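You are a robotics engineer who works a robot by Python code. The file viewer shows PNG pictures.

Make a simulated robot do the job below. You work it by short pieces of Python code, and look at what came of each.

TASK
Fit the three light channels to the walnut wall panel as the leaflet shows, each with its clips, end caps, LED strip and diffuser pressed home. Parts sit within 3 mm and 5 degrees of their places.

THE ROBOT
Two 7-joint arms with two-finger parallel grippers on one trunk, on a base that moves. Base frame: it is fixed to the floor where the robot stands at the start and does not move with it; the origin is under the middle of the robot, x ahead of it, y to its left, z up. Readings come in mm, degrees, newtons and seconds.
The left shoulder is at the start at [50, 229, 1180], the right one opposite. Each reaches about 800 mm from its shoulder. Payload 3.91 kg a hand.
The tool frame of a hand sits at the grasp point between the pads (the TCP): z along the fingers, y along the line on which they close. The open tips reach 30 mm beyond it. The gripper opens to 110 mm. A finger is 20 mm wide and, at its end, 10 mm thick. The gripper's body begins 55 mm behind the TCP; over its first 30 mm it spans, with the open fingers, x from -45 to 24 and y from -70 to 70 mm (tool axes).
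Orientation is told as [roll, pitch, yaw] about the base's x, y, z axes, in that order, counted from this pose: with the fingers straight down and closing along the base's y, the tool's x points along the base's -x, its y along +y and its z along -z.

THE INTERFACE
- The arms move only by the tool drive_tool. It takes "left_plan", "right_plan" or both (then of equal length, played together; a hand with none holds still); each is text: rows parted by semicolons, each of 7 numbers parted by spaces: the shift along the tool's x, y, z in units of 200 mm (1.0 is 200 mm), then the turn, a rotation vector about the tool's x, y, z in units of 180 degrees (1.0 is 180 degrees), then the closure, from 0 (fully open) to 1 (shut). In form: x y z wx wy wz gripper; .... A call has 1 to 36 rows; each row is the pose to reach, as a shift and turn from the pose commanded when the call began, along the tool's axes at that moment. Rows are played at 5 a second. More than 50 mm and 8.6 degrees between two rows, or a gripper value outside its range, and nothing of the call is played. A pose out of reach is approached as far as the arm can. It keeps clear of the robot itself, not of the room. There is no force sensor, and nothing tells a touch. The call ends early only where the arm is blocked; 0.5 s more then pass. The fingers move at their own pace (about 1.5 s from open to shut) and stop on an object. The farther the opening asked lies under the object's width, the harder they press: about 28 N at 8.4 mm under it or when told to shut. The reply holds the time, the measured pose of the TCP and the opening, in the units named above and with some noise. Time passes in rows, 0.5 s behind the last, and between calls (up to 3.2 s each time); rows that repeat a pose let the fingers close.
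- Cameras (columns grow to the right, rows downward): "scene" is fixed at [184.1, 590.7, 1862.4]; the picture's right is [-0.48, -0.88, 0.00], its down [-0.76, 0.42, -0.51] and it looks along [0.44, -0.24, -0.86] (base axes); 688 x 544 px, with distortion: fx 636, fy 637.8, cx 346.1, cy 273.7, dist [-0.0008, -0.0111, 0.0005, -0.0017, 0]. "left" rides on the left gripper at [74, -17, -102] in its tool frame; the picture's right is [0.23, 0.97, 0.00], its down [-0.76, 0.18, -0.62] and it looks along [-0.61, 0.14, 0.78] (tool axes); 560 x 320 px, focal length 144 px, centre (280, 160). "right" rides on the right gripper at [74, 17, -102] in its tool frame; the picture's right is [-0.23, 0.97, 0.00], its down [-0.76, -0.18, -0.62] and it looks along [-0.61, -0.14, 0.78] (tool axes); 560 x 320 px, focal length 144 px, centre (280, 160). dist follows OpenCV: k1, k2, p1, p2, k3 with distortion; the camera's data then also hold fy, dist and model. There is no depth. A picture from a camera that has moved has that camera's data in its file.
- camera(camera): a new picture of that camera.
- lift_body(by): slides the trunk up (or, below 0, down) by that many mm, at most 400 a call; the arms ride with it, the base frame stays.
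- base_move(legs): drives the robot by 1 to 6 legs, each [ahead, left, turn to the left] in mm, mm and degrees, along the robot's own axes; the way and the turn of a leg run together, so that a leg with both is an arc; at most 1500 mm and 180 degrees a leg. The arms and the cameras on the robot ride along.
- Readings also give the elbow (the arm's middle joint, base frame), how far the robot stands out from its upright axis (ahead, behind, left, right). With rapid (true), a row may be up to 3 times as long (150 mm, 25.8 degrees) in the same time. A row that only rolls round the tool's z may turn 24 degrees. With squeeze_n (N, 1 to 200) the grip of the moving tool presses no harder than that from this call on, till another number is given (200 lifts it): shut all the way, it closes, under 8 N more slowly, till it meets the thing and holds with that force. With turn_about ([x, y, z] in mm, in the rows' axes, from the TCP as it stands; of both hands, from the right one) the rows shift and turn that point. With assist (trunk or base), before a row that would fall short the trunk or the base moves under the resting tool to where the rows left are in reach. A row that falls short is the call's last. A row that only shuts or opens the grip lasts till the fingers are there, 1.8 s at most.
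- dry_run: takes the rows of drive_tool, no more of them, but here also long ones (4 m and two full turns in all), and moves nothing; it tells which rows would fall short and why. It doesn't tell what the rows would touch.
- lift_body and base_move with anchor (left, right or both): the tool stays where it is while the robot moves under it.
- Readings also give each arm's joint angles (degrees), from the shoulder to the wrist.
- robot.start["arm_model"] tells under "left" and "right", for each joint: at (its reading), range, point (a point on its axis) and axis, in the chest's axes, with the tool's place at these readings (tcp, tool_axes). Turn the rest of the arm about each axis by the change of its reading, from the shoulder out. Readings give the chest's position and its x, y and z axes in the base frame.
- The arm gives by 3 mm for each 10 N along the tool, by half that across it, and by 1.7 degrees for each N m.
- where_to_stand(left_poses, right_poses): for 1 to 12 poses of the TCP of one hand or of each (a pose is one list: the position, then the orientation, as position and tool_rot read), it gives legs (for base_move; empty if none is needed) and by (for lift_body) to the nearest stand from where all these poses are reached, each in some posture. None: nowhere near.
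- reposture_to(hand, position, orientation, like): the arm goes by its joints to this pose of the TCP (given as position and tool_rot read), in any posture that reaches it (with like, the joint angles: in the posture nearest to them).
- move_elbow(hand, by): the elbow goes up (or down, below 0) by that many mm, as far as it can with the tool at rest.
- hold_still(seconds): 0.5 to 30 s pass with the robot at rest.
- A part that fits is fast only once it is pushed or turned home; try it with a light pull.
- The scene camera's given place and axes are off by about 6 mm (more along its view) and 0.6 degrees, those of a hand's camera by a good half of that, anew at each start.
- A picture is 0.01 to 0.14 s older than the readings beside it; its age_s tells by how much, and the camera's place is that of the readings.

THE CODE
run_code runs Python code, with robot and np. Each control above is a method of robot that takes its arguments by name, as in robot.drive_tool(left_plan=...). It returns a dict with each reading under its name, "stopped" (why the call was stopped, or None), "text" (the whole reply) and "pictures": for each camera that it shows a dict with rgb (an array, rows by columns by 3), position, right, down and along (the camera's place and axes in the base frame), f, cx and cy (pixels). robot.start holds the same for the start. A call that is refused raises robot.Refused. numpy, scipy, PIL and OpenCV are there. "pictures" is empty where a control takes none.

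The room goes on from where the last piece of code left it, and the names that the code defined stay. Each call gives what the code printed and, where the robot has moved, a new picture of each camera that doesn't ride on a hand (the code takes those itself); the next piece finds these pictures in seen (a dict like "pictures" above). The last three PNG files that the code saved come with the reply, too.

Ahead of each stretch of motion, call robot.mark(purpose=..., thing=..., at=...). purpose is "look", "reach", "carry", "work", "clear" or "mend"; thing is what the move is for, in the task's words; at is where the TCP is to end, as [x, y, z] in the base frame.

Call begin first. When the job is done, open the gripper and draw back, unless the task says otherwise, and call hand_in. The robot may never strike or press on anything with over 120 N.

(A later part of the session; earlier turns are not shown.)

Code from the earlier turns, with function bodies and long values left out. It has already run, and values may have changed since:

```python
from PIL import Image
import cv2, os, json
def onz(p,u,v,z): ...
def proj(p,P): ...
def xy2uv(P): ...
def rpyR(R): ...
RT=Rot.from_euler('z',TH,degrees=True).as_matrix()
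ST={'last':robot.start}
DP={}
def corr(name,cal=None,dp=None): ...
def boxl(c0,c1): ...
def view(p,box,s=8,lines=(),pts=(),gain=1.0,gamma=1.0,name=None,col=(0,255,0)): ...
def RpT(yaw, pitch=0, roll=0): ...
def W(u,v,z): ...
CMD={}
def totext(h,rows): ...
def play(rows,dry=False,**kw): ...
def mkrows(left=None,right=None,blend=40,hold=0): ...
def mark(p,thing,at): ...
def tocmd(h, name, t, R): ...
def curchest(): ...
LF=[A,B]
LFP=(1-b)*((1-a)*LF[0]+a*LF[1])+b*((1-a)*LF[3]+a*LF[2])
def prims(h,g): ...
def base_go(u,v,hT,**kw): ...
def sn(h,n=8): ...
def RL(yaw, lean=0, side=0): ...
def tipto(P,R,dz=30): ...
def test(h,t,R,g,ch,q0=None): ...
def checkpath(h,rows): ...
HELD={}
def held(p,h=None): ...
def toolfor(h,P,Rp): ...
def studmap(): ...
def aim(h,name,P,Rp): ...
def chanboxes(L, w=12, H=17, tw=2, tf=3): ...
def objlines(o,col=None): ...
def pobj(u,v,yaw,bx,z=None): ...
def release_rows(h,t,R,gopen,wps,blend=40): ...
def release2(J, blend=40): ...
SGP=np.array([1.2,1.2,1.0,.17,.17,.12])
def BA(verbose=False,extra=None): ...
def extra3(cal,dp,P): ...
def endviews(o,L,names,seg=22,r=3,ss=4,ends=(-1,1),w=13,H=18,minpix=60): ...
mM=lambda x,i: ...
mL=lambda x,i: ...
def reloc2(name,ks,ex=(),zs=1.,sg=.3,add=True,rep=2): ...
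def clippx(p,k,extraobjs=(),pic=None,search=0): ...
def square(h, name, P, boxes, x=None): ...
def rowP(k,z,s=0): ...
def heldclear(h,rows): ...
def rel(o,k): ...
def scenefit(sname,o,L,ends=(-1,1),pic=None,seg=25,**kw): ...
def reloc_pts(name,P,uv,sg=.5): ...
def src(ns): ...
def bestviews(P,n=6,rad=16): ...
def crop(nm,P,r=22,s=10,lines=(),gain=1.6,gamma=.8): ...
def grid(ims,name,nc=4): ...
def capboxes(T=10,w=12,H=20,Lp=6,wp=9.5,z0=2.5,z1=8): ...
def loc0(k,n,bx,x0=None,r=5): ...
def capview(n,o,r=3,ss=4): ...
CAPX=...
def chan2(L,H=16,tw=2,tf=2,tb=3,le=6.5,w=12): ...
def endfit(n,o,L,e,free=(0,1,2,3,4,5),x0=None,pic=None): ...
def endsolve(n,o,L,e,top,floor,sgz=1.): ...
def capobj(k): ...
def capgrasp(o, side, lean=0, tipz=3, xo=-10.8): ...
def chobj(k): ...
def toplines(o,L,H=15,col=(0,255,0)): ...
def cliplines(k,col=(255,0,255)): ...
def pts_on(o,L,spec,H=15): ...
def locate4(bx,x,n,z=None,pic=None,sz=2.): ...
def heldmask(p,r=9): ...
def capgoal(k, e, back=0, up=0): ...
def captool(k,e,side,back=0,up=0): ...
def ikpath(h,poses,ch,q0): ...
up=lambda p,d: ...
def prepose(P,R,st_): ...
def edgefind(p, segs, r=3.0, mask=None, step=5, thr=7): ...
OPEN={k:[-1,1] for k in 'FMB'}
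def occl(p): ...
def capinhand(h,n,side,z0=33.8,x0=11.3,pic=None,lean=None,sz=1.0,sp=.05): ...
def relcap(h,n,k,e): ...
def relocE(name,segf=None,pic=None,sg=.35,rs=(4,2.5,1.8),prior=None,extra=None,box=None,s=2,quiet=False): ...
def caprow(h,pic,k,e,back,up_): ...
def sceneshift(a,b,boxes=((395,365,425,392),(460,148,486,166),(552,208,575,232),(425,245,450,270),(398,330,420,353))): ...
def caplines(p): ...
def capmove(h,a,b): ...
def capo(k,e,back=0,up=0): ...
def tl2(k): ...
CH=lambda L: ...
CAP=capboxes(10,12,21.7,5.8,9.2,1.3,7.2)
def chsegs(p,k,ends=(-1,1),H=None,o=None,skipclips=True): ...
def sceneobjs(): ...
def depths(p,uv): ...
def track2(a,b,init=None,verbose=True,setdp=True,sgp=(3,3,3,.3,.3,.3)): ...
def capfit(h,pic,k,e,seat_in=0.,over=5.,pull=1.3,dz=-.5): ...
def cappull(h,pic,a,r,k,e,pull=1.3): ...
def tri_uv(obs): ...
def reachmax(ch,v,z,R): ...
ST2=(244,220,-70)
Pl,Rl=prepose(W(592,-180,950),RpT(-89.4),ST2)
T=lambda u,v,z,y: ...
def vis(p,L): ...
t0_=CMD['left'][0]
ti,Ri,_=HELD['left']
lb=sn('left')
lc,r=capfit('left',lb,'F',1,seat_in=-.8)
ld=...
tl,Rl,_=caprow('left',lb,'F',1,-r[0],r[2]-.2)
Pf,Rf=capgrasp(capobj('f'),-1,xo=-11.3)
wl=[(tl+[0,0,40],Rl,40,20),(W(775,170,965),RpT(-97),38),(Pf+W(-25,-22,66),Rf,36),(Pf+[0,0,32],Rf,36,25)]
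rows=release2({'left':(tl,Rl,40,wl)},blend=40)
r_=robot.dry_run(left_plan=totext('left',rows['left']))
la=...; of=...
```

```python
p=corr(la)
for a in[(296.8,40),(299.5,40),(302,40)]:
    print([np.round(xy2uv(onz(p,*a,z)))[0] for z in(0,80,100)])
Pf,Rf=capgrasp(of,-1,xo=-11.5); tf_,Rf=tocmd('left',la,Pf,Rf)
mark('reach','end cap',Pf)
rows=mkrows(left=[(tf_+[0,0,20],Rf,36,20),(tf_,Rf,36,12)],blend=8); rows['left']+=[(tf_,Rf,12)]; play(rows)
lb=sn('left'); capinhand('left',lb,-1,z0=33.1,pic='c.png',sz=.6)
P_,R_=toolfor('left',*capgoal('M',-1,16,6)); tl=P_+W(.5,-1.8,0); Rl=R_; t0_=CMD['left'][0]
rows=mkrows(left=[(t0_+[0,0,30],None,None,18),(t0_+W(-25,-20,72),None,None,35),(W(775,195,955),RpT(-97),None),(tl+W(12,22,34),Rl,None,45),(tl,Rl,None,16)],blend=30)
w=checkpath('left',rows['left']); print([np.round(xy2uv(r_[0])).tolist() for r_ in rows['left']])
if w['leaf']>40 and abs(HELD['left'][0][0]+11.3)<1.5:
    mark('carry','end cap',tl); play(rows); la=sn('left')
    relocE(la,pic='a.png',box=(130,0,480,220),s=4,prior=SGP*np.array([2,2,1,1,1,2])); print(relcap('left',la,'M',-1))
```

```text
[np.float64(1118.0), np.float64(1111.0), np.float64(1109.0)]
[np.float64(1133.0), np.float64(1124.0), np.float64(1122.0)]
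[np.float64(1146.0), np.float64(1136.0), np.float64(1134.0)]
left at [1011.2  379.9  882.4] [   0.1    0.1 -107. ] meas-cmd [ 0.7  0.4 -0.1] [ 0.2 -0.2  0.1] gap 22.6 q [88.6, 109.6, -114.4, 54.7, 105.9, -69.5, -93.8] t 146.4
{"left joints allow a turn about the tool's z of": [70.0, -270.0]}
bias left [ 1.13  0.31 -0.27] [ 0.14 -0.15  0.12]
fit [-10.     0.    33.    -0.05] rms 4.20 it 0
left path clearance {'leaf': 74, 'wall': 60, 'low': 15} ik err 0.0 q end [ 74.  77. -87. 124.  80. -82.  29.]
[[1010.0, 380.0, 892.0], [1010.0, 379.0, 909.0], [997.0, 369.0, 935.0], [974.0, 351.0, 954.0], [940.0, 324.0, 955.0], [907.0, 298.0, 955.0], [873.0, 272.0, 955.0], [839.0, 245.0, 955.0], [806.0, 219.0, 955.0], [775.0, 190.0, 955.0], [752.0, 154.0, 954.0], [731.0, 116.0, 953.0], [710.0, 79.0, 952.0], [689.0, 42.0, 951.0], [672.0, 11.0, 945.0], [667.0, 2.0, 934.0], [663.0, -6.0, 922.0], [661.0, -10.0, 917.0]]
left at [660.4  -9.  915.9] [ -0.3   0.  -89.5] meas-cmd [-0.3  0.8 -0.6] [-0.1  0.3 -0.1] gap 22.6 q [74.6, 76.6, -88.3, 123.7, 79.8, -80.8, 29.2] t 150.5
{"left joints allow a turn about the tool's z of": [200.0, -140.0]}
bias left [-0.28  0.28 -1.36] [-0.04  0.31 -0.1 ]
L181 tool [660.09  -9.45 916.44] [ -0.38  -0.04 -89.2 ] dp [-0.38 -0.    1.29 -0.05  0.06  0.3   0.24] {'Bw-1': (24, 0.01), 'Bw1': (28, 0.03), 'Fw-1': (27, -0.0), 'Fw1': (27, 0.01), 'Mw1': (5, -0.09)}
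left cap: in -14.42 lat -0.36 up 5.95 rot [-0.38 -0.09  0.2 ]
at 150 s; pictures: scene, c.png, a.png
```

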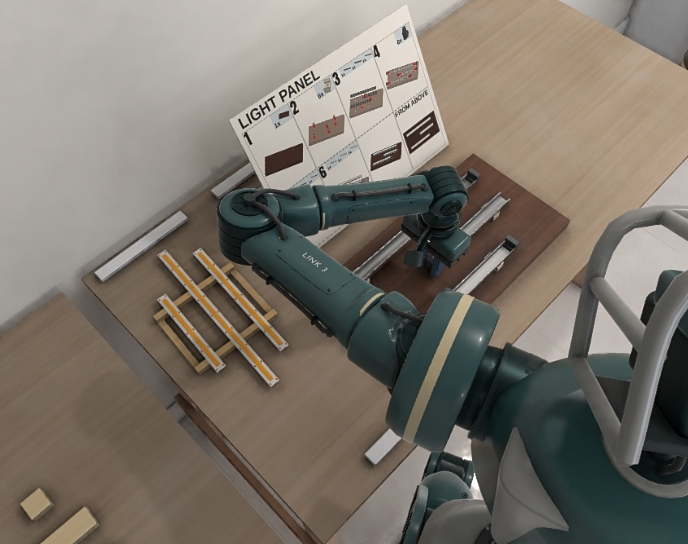

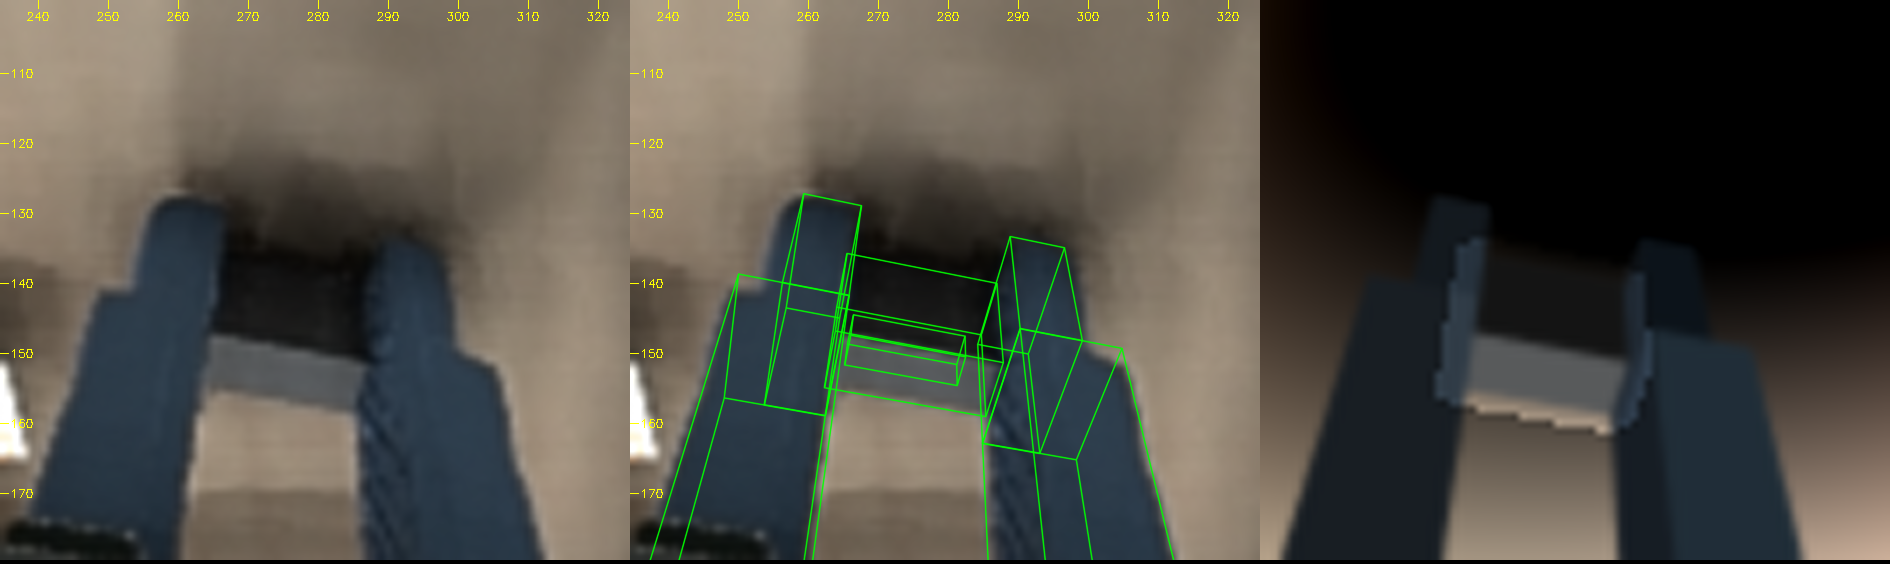

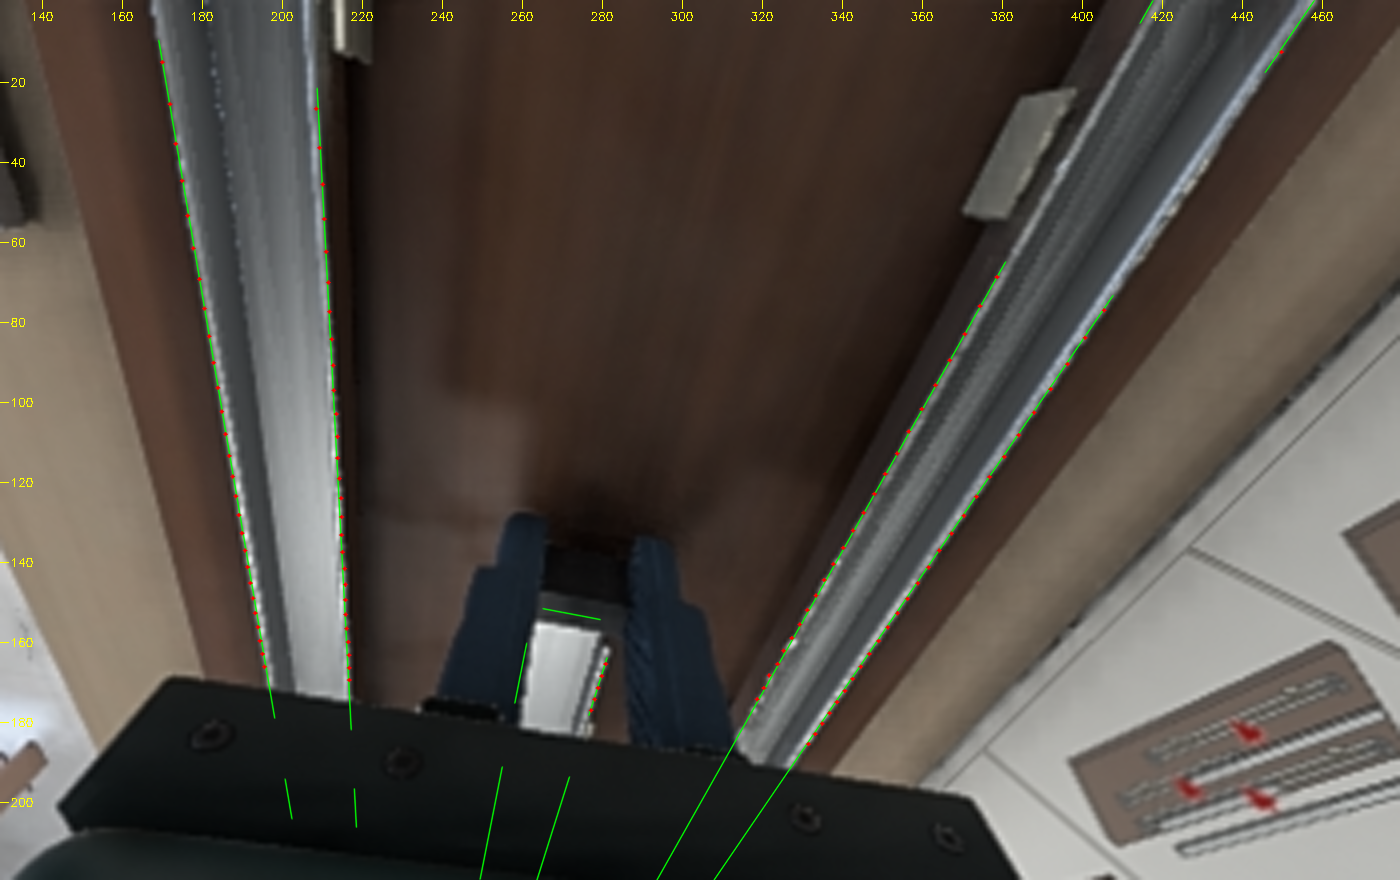

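```python
UW=1133
def capfit(h,pic,k,e,seat_in=0.,over=5.,dz=-.5,hi=0):
    mark('work','end cap',aim(h,pic,*capgoal(k,e))[0]); s=-seat_in
    play({h:[caprow(h,pic,k,e,s+b_,u_) for b_,u_ in[(10,3.0+hi),(5.5,2.0+hi),(2.8,.8+hi*.7),(.3,dz),(-over/2,dz),(-over,dz)]]})
    a=sn(h); DP[a]=DP[pic].copy(); d0=DP[pic].copy()
    track2(pic,a,init=d0); print(relcap(h,a,k,e))
    P,Rp=capgoal(k,e); r=Rp.T@(held(corr(a),h)[0]-P); print('overdrive %.1f mm'%(seat_in+over-r[0]))
    return a,r
lb,r=capfit('left',la,'M',-1,seat_in=.6,hi=1.6,dz=0,over=5.2); lc=lb
if abs(r[0]-.6)<2 and abs(r[1])<1.2: lc,d=cappull('left',la,lb,r,'M',-1,1.2)
grid([view(corr(n),(245,125,305,190),10,gain=1.6,gamma=.85) for n in(la,lb,lc)],'a.png',3)
```

```text
left at [660.  -24.1 911.2] [  0.4   0.4 -89.4] meas-cmd [-1.2  5.9  0.6] [ 0.3 -0.   0.2] gap 22.6 q [74.2, 73.0, -88.2, 120.5, 79.1, -81.5, 29.8] t 151.9
{"left joints allow a turn about the tool's z of": [200.0, -140.0]}
bias left [-0.71  5.79  0.39] [ 0.25 -0.03  0.19]
 track L181 -> L182 n 94 med 0.14 moved [  0.2  -14.87  -5.03] cmd [  0.39 -20.27  -5.93] rot [ 0.34 -0.67  0.09]
left cap: in 0.25 lat 0.09 up 0.86 rot [0.29 0.25 0.3 ]
overdrive 5.5 mm
left at [660.1 -23.9 911.2] [  0.4   0.  -89.5] meas-cmd [-0.9 -0.7 -0. ] [-0.1 -0.   0.1] gap 22.6 q [74.1, 73.7, -88.1, 121.1, 78.9, -81.1, 29.7] t 152.5
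{"left joints allow a turn about the tool's z of": [200.0, -140.0]}
bias left [-0.37 -0.41 -0.1 ] [-0.1  -0.02  0.07]
 track L182 -> L183 n 99 med 0.02 moved [0.08 0.17 0.05] cmd [-0.07  6.75  0.66] rot [-0.27  0.01 -0.06]
PULL: cap moved in/lat/up [-0.01  0.07  0.1 ]
at 153 s; pictures: scene, a.png
```

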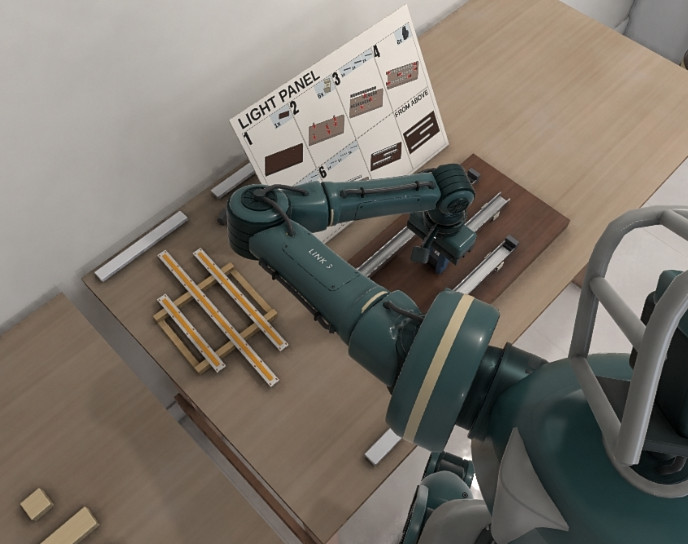

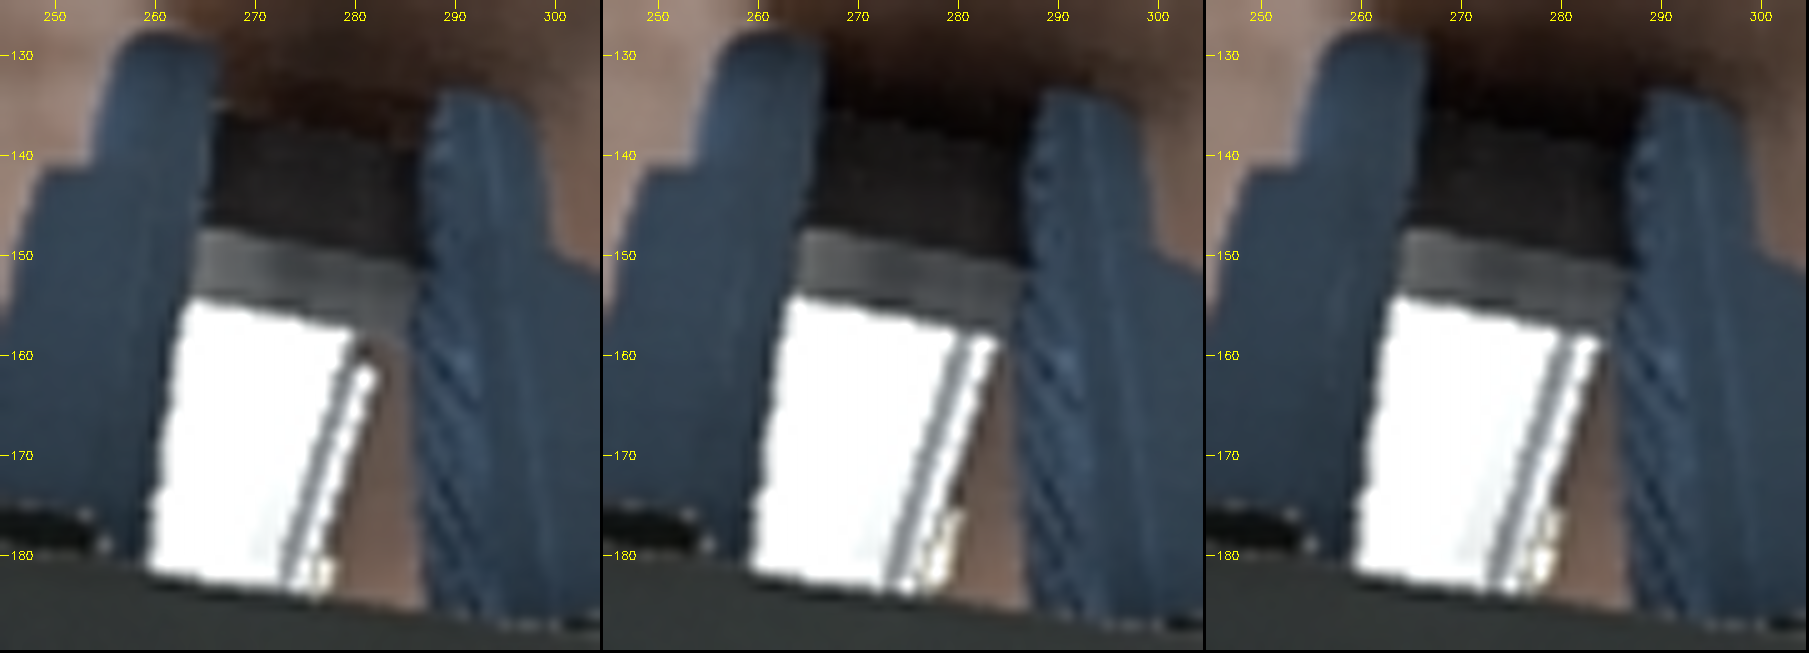

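```python
print(np.round(xy2uv(LF)),len(LFP))
oe=capobj('e'); Pe,Re=capgrasp(oe,1,xo=-11.3); print(xy2uv(Pe),rpyR(RT.T@Re))
qs_=np.array([87,100,-106,57,102,-74,-120.])
for le in(0,3,5,7):
    R_=RL(rpyR(RT.T@Re)[2],le); P_=tipto(Pe-[0,0,30-10*np.sin(np.radians(le))],R_)
    print(le,[test('left',P_+[0,0,dz],R_,34,curchest(),qs_) for dz in(0,30)])
```

```text
[[ 846.  133.  849.]
 [ 843. -287.  849.]
 [ 992. -288. 1108.]
 [ 994.  132. 1111.]] 5185
[1020.93162628  170.86990735  880.2       ] [   0.    0. -153.]
0 [([86, 88, -111, 54, 105, -69, -118], 0, {'leaf': 5, 'wall': 18, 'low': 3}), ([87, 90, -105, 57, 100, -75, -116], 0, {'leaf': -4, 'wall': 18, 'low': 33})]
3 [([85, 86, -112, 50, 111, -71, -122], 0, {'leaf': 15, 'wall': 12, 'low': 3}), ([87, 88, -106, 52, 104, -77, -120], 0, {'leaf': 6, 'wall': 12, 'low': 33})]
5 [([85, 85, -114, 46, 114, -72, -125], 0, {'leaf': 20, 'wall': 7, 'low': 3}), ([87, 87, -107, 49, 107, -78, -123], 0, {'leaf': 14, 'wall': 7, 'low': 33})]
7 [([85, 83, -115, 43, 119, -74, -128], 0, {'leaf': 24, 'wall': 3, 'low': 3}), ([87, 86, -108, 45, 111, -79, -125], 0, {'leaf': 20, 'wall': 3, 'low': 33})]
at 153 s; pictures: none, as the robot has not moved
```

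```python
sc=sn('scene'); s_=corr(sc); t,R=corr(lc)['tool']; el=np.array(ST['last']['left_elbow'])
def envelope(p,h,t,R,g,el,box,s=6):
    B,C=prims(h,g); L=[(t+R@a,t+R@b) for lo,hi in B for a,b in boxl(lo,hi)]; im=view(p,box,s,L,gain=1.5); C=C+[((0,0,-190),R.T@(el-t),48)]
    for a,b,r in C:
        for k in np.linspace(0,1,2 if np.linalg.norm(np.subtract(a,b))<100 else 6):
            P=t+R@(np.array(a)*(1-k)+np.array(b)*k); q=(proj(p,P)-box[:2]+.5)*s; z=(P-p['position'])@p['along']; cv2.circle(im,(int(q[0]),int(q[1])),int(r*p['f']/z*s),(255,255,0),1)
    return im
Image.fromarray(envelope(s_,'left',t,R,22.6,el,(300,140,500,300))).save('a.png')
for yo,le,sd in[(0,3,-3),(0,4,-4),(5,4,-4),(5,5,-5),(0,3,-6)]:
    R_=RL(-153+yo,le,sd); P_=tipto(Pe+[0,0,-30+1.5],R_)
    print(yo,le,sd,[test('left',P_+[0,0,dz],R_,34,curchest(),qs_)[2] for dz in(0,28)])
```

```text
0 3 -3 [{'leaf': 19, 'wall': 15, 'low': 3}, {'leaf': 12, 'wall': 15, 'low': 31}]
0 4 -4 [{'leaf': 24, 'wall': 14, 'low': 2}, {'leaf': 17, 'wall': 14, 'low': 30}]
5 4 -4 [{'leaf': 24, 'wall': 20, 'low': 2}, {'leaf': 17, 'wall': 20, 'low': 30}]
5 5 -5 [{'leaf': 29, 'wall': 19, 'low': 1}, {'leaf': 22, 'wall': 19, 'low': 29}]
0 3 -6 [{'leaf': 25, 'wall': 18, 'low': 1}, {'leaf': 19, 'wall': 18, 'low': 29}]
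at 153 s; pictures: a.png
```

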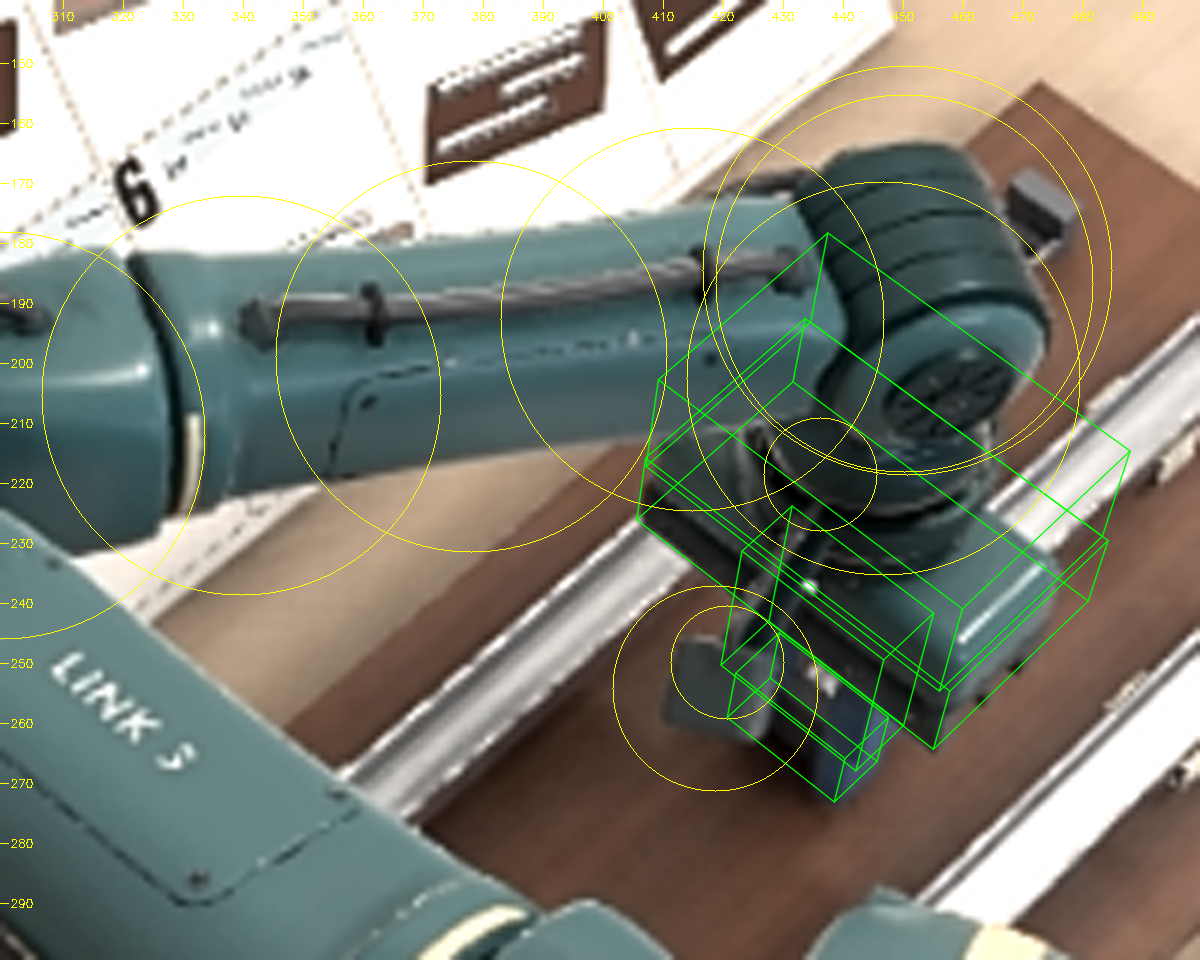

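```python
tl,Rl,_=caprow('left',la,'M',-1,-r[0],r[2]-.2)
Re=RL(-153,3); Pe2=tipto(oe[0]+oe[1]@[-11.6,0,3.6],Re)
wl=[(tl+[0,0,42],Rl,40,20),(W(790,215,960),RpT(-115),38),(W(985,250,945),RL(-148,2),35),(Pe2+W(0,12,34),Re,34,30),(Pe2+[0,0,28],Re,34,15)]
rows=release2({'left':(tl,Rl,40,wl)},blend=45); w=checkpath('left',rows['left']); print(len(rows['left']))
r_=robot.dry_run(left_plan=totext('left',rows['left'])); print(r_['text'])
if 'every row' in r_['text'] and w['leaf']>3 and w['wall']>8:
    mark('reach','end cap',Pe2+[0,0,28]); play(rows); HELD['left']=None; OPEN['M']=[1]
    la=sn('left'); sc=sn('scene'); oe=locate4(CAP,CAPX['e'],la,pic='c.png',sz=.8)
    view(corr(la),(0,0,560,320),3,objlines(oe),name='a.png',gain=1.2)
```

```text
left path clearance {'leaf': 6, 'wall': 12, 'low': 31} ik err 0.0 q end [  78.   88.  -97.   52.  104.  -77. -120.]
19
every row is in reach
left at [1021.9  172.5  908. ] [   0.1   -3.  -153.2] meas-cmd [-0.2  1.  -0.8] [-0.1 -0.  -0.2] gap 34.5 q [78.5, 88.8, -96.5, 53.1, 103.6, -76.9, -119.9] t 157.0
{"left joints allow a turn about the tool's z of": [50.0, -290.0]}
bias left [ 0.25  0.26 -1.37] [-0.06 -0.06 -0.12]
fit [1030.75  175.57   29.01   -0.21] rms 3.83 it 2
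at 157 s; pictures: scene, c.png, a.png
```

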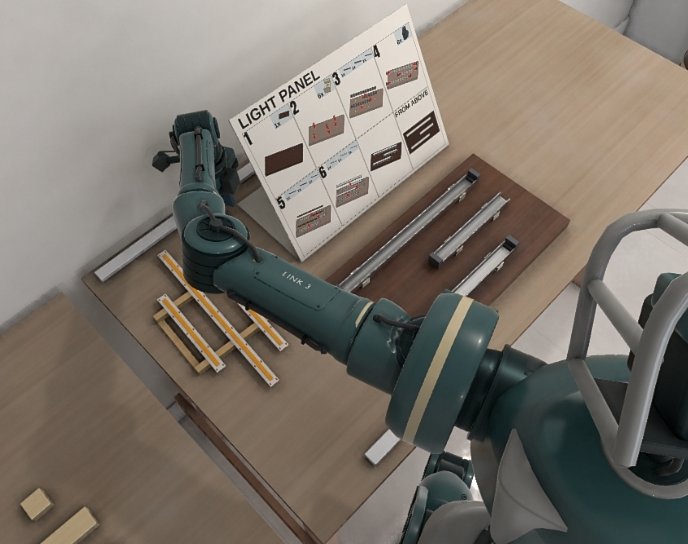

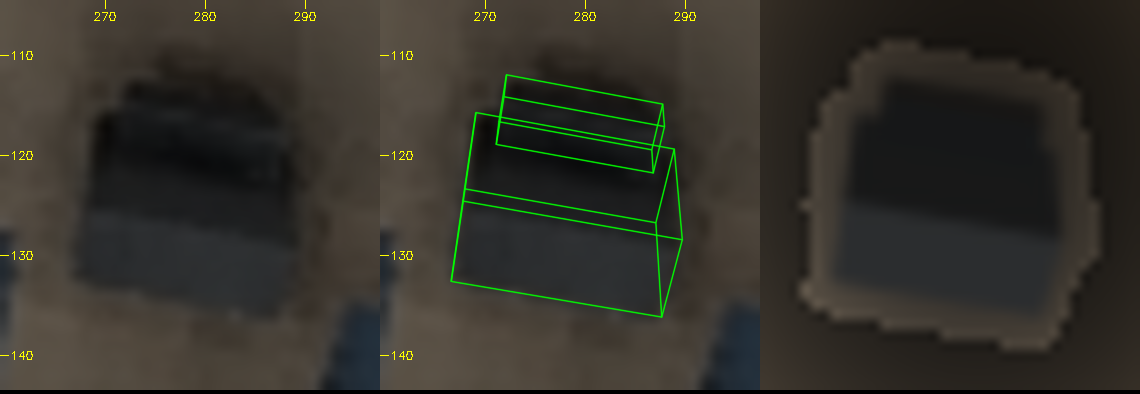

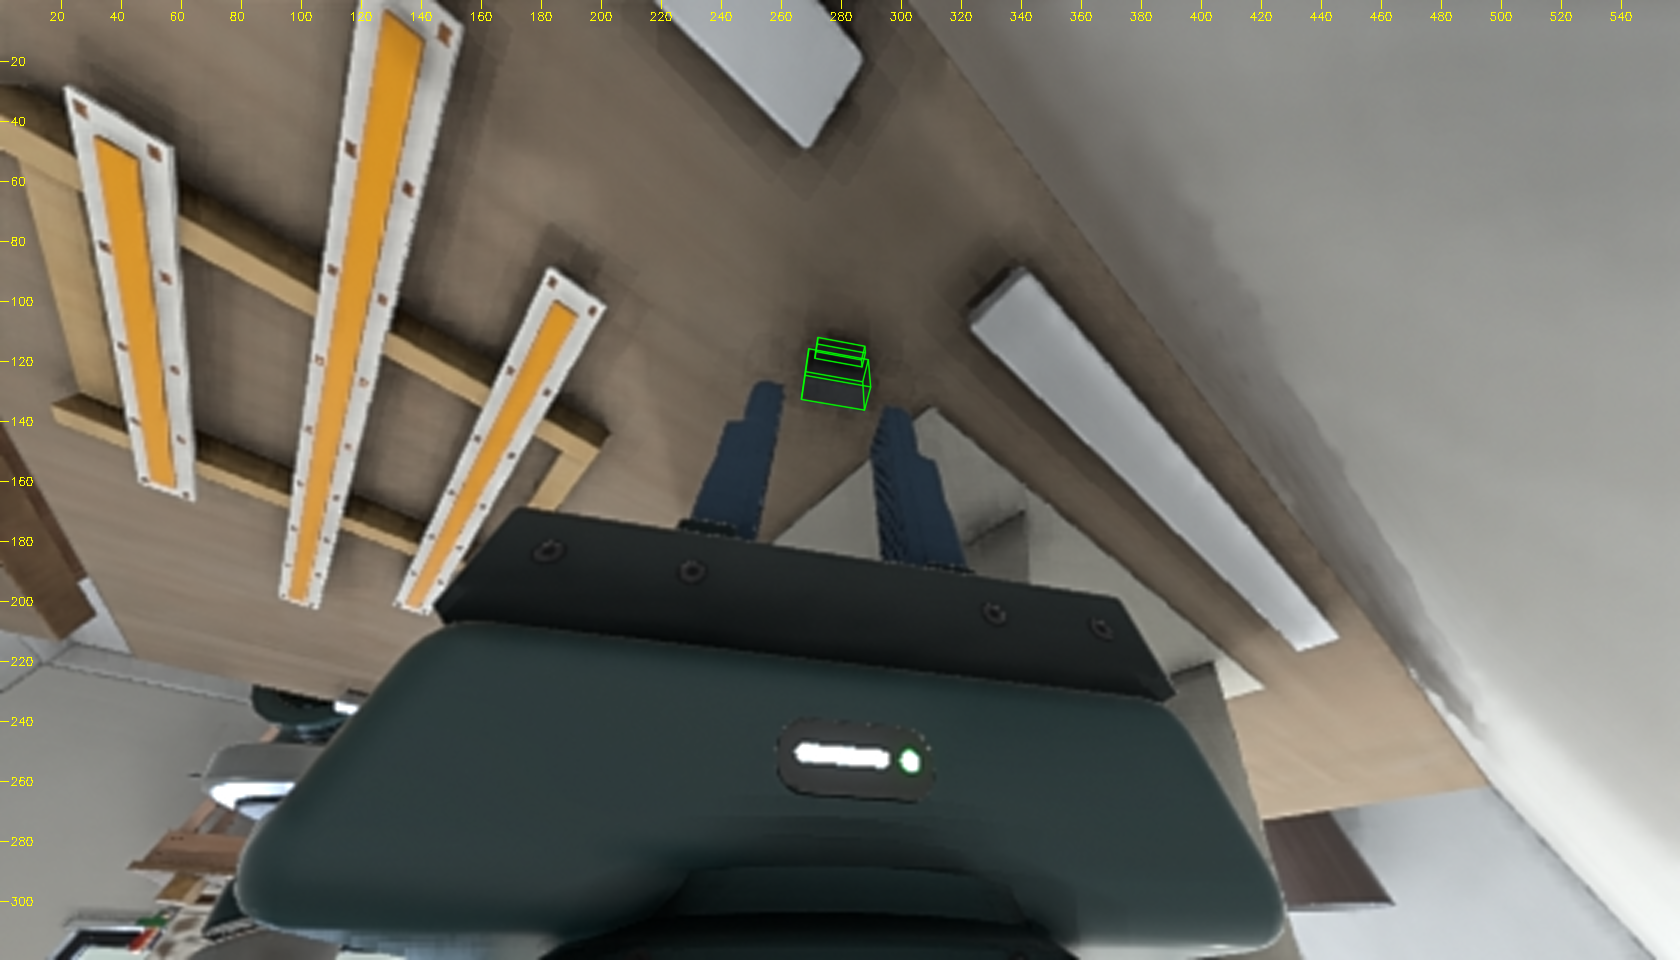

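```python
LE_hover=la
Re=RL(-151.5,3); Pe2=tipto(oe[0]+oe[1]@[-11.8,0,3.4],Re); te,Rec=tocmd('left',la,Pe2,Re)
mark('reach','end cap',Pe2)
rows=mkrows(left=[(te+[0,0,20],Rec,34,20),(te,Rec,34,12)],blend=8); rows['left']+=[(te,Rec,12)]; play(rows)
lb=sn('left'); LE_low=lb; capinhand('left',lb,1,z0=33.9,x0=10.2,pic='c.png',sz=.6); print('cap up axis',held(corr(lb))[1][:,2].round(3))
P_,R_=toolfor('left',*capgoal('M',1,12,5)); tl=P_+W(0,-2.5,0); Rl=R_; t0_=CMD['left'][0]
rows=mkrows(left=[(t0_+W(0,4,26),None,None,16),(W(985,255,945),RL(-148,3),None,32),(W(780,205,958),RL(-118,3),None),(tl+W(14,-6,36),Rl,None,45),(tl,Rl,None,16)],blend=40)
w=checkpath('left',rows['left']); print([np.round(xy2uv(r_[0])).tolist() for r_ in rows['left']])
if w['leaf']>3 and abs(HELD['left'][0][0]-10.2)<1.5:
    mark('carry','end cap',tl); play(rows); la=sn('left')
    relocE(la,pic='a.png',box=(130,0,480,220),s=4,prior=SGP*np.array([2,2,1,1,1,2])); print(relcap('left',la,'M',1))
```

```text
left at [1020.5  171.4  881.2] [   0.1   -3.1 -151.6] meas-cmd [-1.   1.1 -0.5] [-0.2 -0.  -0.2] gap 23.1 q [74.7, 87.1, -98.6, 51.4, 107.6, -72.4, -119.5] t 158.5
{"left joints allow a turn about the tool's z of": [50.0, -290.0]}
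bias left [-0.75  0.66 -0.73] [-0.12 -0.07 -0.2 ]
fit [10.59 -0.19 35.63  3.02] rms 4.33 it 2
cap up axis [-0.001  0.001  1.   ]
left path clearance {'leaf': 10, 'wall': 14, 'low': 13} ik err 0.0 q end [ 79.  34. -84.  67.  81. -84.  14.]
[[1022.0, 172.0, 890.0], [1021.0, 176.0, 905.0], [1010.0, 200.0, 920.0], [998.0, 226.0, 932.0], [976.0, 246.0, 943.0], [933.0, 242.0, 948.0], [890.0, 232.0, 951.0], [847.0, 221.0, 954.0], [805.0, 210.0, 956.0], [775.0, 179.0, 958.0], [765.0, 136.0, 958.0], [755.0, 93.0, 957.0], [746.0, 50.0, 957.0], [736.0, 7.0, 957.0], [727.0, -36.0, 956.0], [717.0, -79.0, 956.0], [708.0, -122.0, 956.0], [698.0, -166.0, 955.0], [689.0, -209.0, 955.0], [679.0, -252.0, 954.0], [671.0, -261.0, 940.0], [666.0, -258.0, 925.0], [663.0, -257.0, 919.0]]
left at [ 662.9 -255.2  919.3] [  0.2  -3.  -89.7] meas-cmd [-0.2  1.8  0.7] [ 0.  -0.2 -0.3] gap 23.1 q [80.6, 34.7, -87.2, 67.3, 83.0, -81.8, 14.1] t 163.6
{"left joints allow a turn about the tool's z of": [180.0, -160.0]}
bias left [-0.23  1.42  0.24] [ 0.01 -0.17 -0.3 ]
L188 tool [ 663.65 -254.76  918.69] [  0.15  -3.09 -89.38] dp [ 0.87  0.89 -0.2  -0.08  0.02  0.33  0.24] {'Bw-1': (9, -0.05), 'Bw1': (10, -0.02), 'Me1': (5, 0.0), 'Mw-1': (8, -0.02), 'Mw1': (9, -0.04)}
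left cap: in -12.24 lat -0.72 up 5.03 rot [-0.15  0.07  0.02]
at 164 s; pictures: scene, c.png, a.png
```

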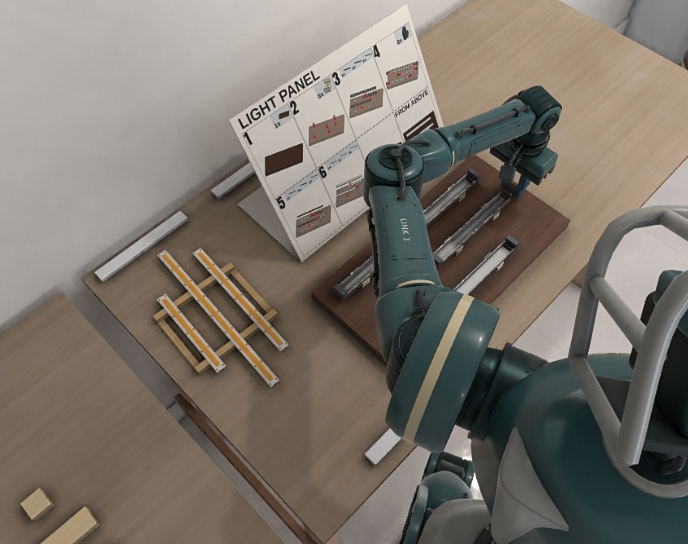

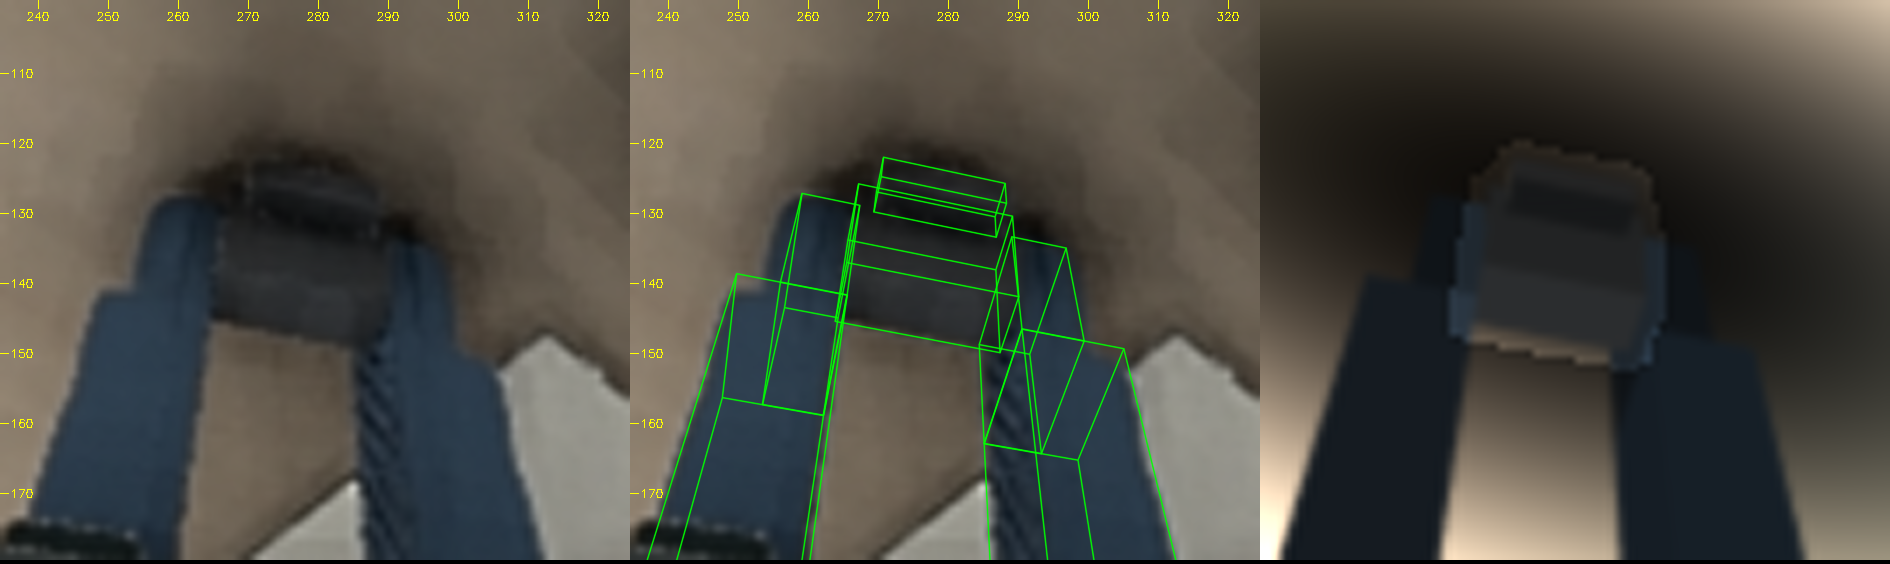

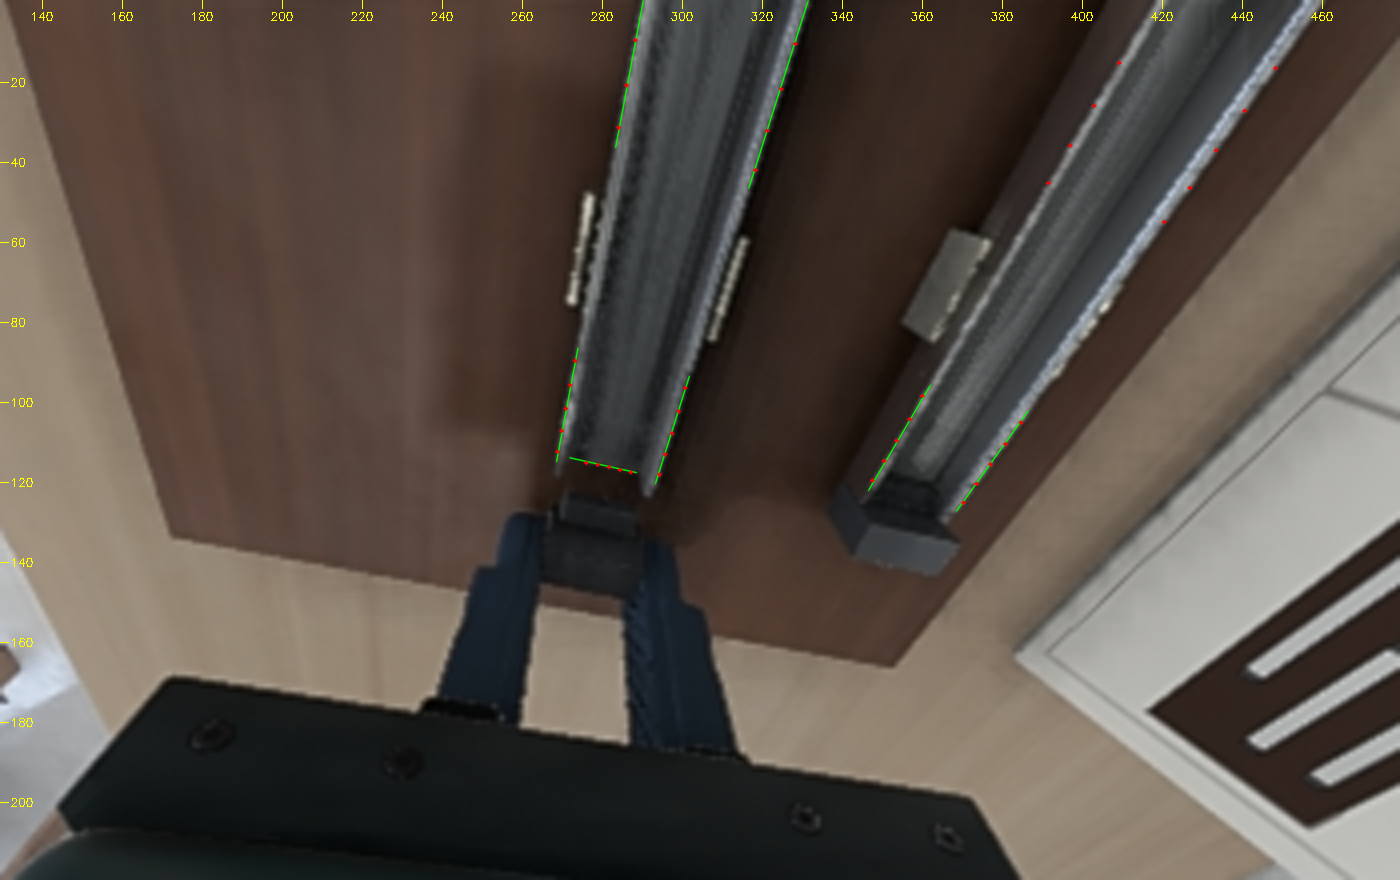

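```python
capinhand('left',la,1,z0=33.8,x0=11.4,lean=3.02,sz=.25); ti,Ri,_=HELD['left']; HELD['left']=(np.array([ti[0],(ti[1]+.05)/2,ti[2]]),Ri,CAP); print(relcap('left',la,'M',1))
lb,r=capfit('left',la,'M',1,seat_in=-.4,hi=.8,dz=-.5,over=5.2); lc=lb
if abs(r[0]+.4)<2 and abs(r[1])<1.2: lc,d=cappull('left',la,lb,r,'M',1,1.2)
grid([view(corr(n),(245,100,305,165),10,gain=2,gamma=.85) for n in(la,lb,lc)],'a.png',3)
```

```text
fit [12.42 -0.02 33.61  3.02] rms 4.31 it 0
left cap: in -10.31 lat -0.92 up 6.95 rot [-0.15  0.07  0.02]
left at [ 663.  -245.   911.1] [ -0.2  -3.4 -89.5] meas-cmd [ 1.  -3.  -0.1] [-0.5  0.  -0.1] gap 23.1 q [80.6, 37.0, -88.8, 70.9, 83.6, -79.9, 15.8] t 165.1
{"left joints allow a turn about the tool's z of": [180.0, -150.0]}
bias left [ 1.05 -3.75 -0.28] [-0.37  0.02 -0.06]
 track L188 -> L189 n 74 med 0.12 moved [-0.74 10.03 -7.39] cmd [-0.99 15.06 -7.46] rot [-0.23  0.36  0.16]
left cap: in -0.41 lat -0.03 up -0.48 rot [0.21 0.3  0.18]
overdrive 5.2 mm
left at [ 663.2 -245.2  910.8] [ -0.1  -3.  -89.4] meas-cmd [ 1.1  3.2 -0.2] [-0.1 -0.   0. ] gap 23.1 q [80.5, 36.2, -88.8, 69.7, 83.6, -80.4, 15.5] t 165.8
{"left joints allow a turn about the tool's z of": [180.0, -160.0]}
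bias left [-0.15  2.5  -0.88] [-0.02 -0.04  0.07]
 track L189 -> L190 n 80 med 0.04 moved [ 0.1  -0.25 -0.21] cmd [ 0.07 -6.41 -0.18] rot [ 0.43 -0.07  0.17]
PULL: cap moved in/lat/up [ 0.01 -0.11 -0.13]
at 166 s; pictures: scene, a.png
```

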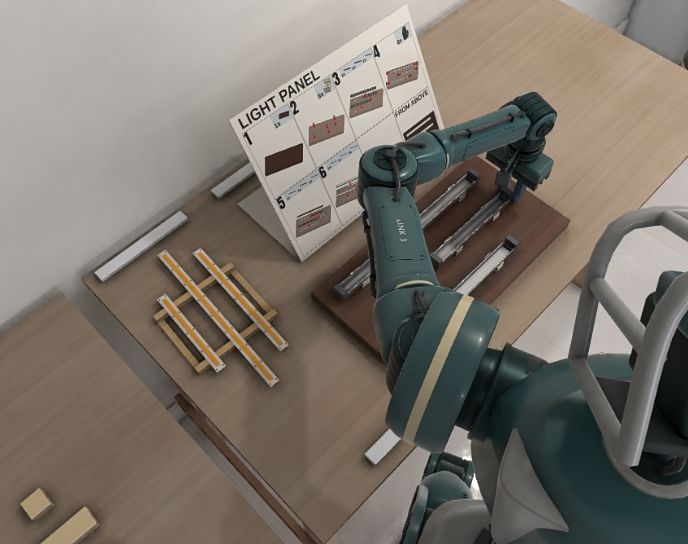

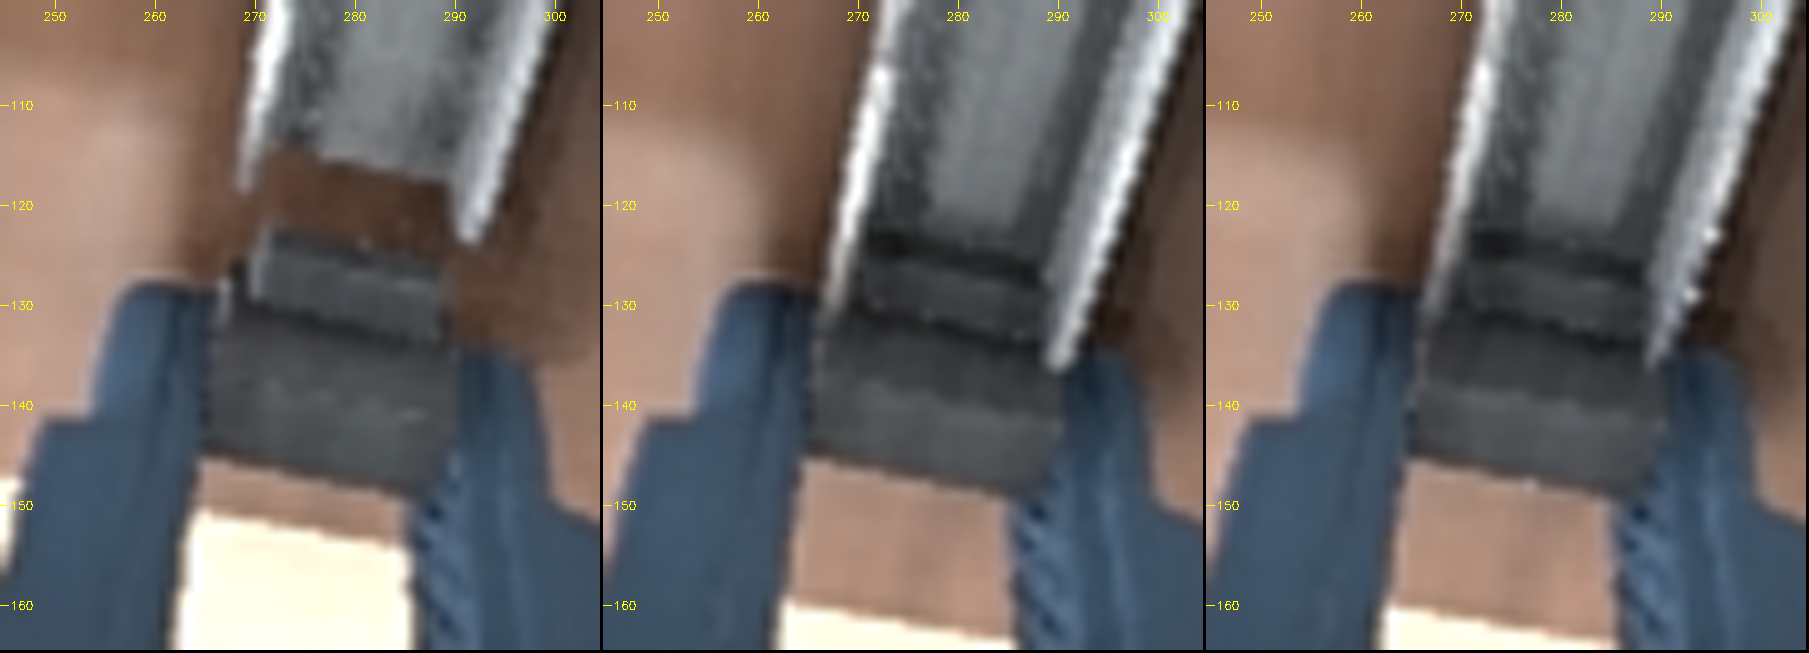

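```python
CAPREL=caprow('left',la,'M',1,-r[0],r[2]-.2)
for nm,P in [('long near',W(700,328,859)),('med near',W(737,273,859)),('short near',W(783,375,859)),('long far',W(1046,309,859)),('med far',W(1003,258,859)),('short far',W(968,365,859))]:
    print(nm,bestviews(P,6))
grid([crop('L171',W(737,273,859),36,7,gain=1,gamma=1),crop('L145',W(700,328,859),36,7,gain=1,gamma=1),crop('L129',W(700,328,859),36,7,gain=1,gamma=1),crop('L129',W(737,273,859),36,7,gain=1,gamma=1),crop(LE_low,W(968,365,859),36,7,gain=1,gamma=1),crop(LE_low,W(1003,258,859),36,7,gain=1,gamma=1),crop('L10',W(737,273,859),36,7,gain=1,gamma=1),crop('L180',W(783,375,859),36,7,gain=1,gamma=1),crop('L106',W(1003,258,859),36,7,gain=1,gamma=1)],'a.png',3)
```

```text
long near [(134, 'L129', [371, 116], [-83, 54, 129]), (139, 'L145', [198, 129], [-15, 99, 128]), (140, 'L143', [200, 130], [-17, 99, 128]), (164, 'L139', [212, 120], [-17, 101, 157]), (194, 'L116', [65, 126], [308, -41, 164]), (195, 'L180', [49, 190], [320, 131, 129])]
med near [(102, 'L166', [430, 52], [9, -107, 127]), (108, 'L171', [368, 66], [-68, 0, 127]), (116, 'L169', [499, 24], [-169, -54, 158]), (117, 'L168', [497, 25], [-169, -55, 158]), (118, 'L104', [95, 19], [154, 32, 159]), (126, 'L163', [395, 46], [10, -100, 161])]
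short near [(103, 'L129', [513, 49], [-166, 7, 129]), (138, 'L116', [32, 53], [225, -88, 164]), (139, 'L166', [489, 128], [-37, -209, 127]), (161, 'L163', [456, 110], [-36, -202, 161]), (162, 'L180', [74, 159], [237, 84, 129]), (169, 'L145', [283, 166], [-98, 52, 128])]
long far [(115, 'L104', [480, 32], [-155, -4, 159]), (218, 'L152', [51, 178], [-296, -236, 157]), (219, 'L149', [53, 172], [-300, -228, 159]), (221, 'L158', [55, 178], [-297, -239, 155]), (221, 'L161', [54, 179], [-297, -237, 156]), (222, 'L155', [55, 179], [-297, -239, 155])]
med far [(93, 'L118', [261, 44], [18, 4, 119]), (110, 'L106', [430, 94], [-116, 33, 114]), (120, 'L187', [183, 98], [85, -34, 123]), (137, 'L116', [293, 60], [5, 29, 164]), (142, 'L185', [196, 93], [88, -35, 150]), (150, 'L104', [386, 89], [-112, 47, 159])]
short far [(115, 'L185', [45, 37], [123, -142, 150]), (161, 'L180', [238, 156], [52, 94, 129]), (193, 'L123', [544, 41], [-356, 4, 247]), (193, 'L7b', [544, 41], [-356, 4, 247]), (355, 'L12', [360, 189], [-329, 91, 231]), (565, 'R0', [455, 198], [-743, -378, 344])]
Traceback (most recent call last):
  File "code154", line 4, in <module>
    grid([crop('L171',W(737,273,859),36,7,gain=1,gamma=1),crop('L145',W(700,328,859),36,7,gain=1,gamma=1),crop('L129',W(700,328,859),36,7,gain=1,gamma=1),crop('L129',W(737,273,859),36,7,gain=1,gamma=1),crop(LE_low,W(968,365,859),36,7,gain=1,gamma=1),crop(LE_low,W(1003,258,859),36,7,gain=1,gamma=1),crop('L10',W(737,273,859),36,7,gain=1,gamma=1),crop('L180',W(783,375,859),36,7,gain=1,gamma=1),crop('L106',W(1003,258,859),36,7,gain=1,gamma=1)],'a.png',3)
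                                                                                                                                                                                                                                                                                                           ~~~~^^^^^^^^^^^^^^^^^^^^^^^^^^^^^^^^^^^^^^^^^^
  File "code101", line 2, in crop
    p=corr(nm); q=proj(p,P); im=view(p,(q[0]-r,q[1]-r,q[0]+r,q[1]+r),s,lines,gain=gain,gamma=gamma); cv2.putText(im,nm,(30,im.shape[0]-8),0,.6,(0,255,255),2); return im
                                ~~~~^^^^^^^^^^^^^^^^^^^^^^^^^^^^^^^^^^^^^^^^^^^^^^^^^^^^^^^^^^^^^^^
  File "code12", line 15, in view
    im=np.clip(cv2.resize(a.astype(np.float32),None,fx=s,fy=s,interpolation=cv2.INTER_CUBIC),0,255).astype(np.uint8).copy()
               ~~~~~~~~~~^^^^^^^^^^^^^^^^^^^^^^^^^^^^^^^^^^^^^^^^^^^^^^^^^^^^^^^^^^^^^^^^^^^
cv2.error: OpenCV(4.12.0) /io/opencv/modules/imgproc/src/resize.cpp:4208: error: (-215:Assertion failed) !ssize.empty() in function 'resize'
at 166 s; pictures: none, as the robot has not moved
```

```python
grid([crop(n,W(u,v,859),36,7,gain=1,gamma=1) for n,u,v in [('L171',737,273),('L145',700,328),('L129',700,328),('L129',783,375),('L166',737,273),(LE_low,1003,258),('L169',737,273),('L180',783,375),('L106',1003,258)]],'a.png',3)
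```

```text
at 166 s; pictures: a.png
```

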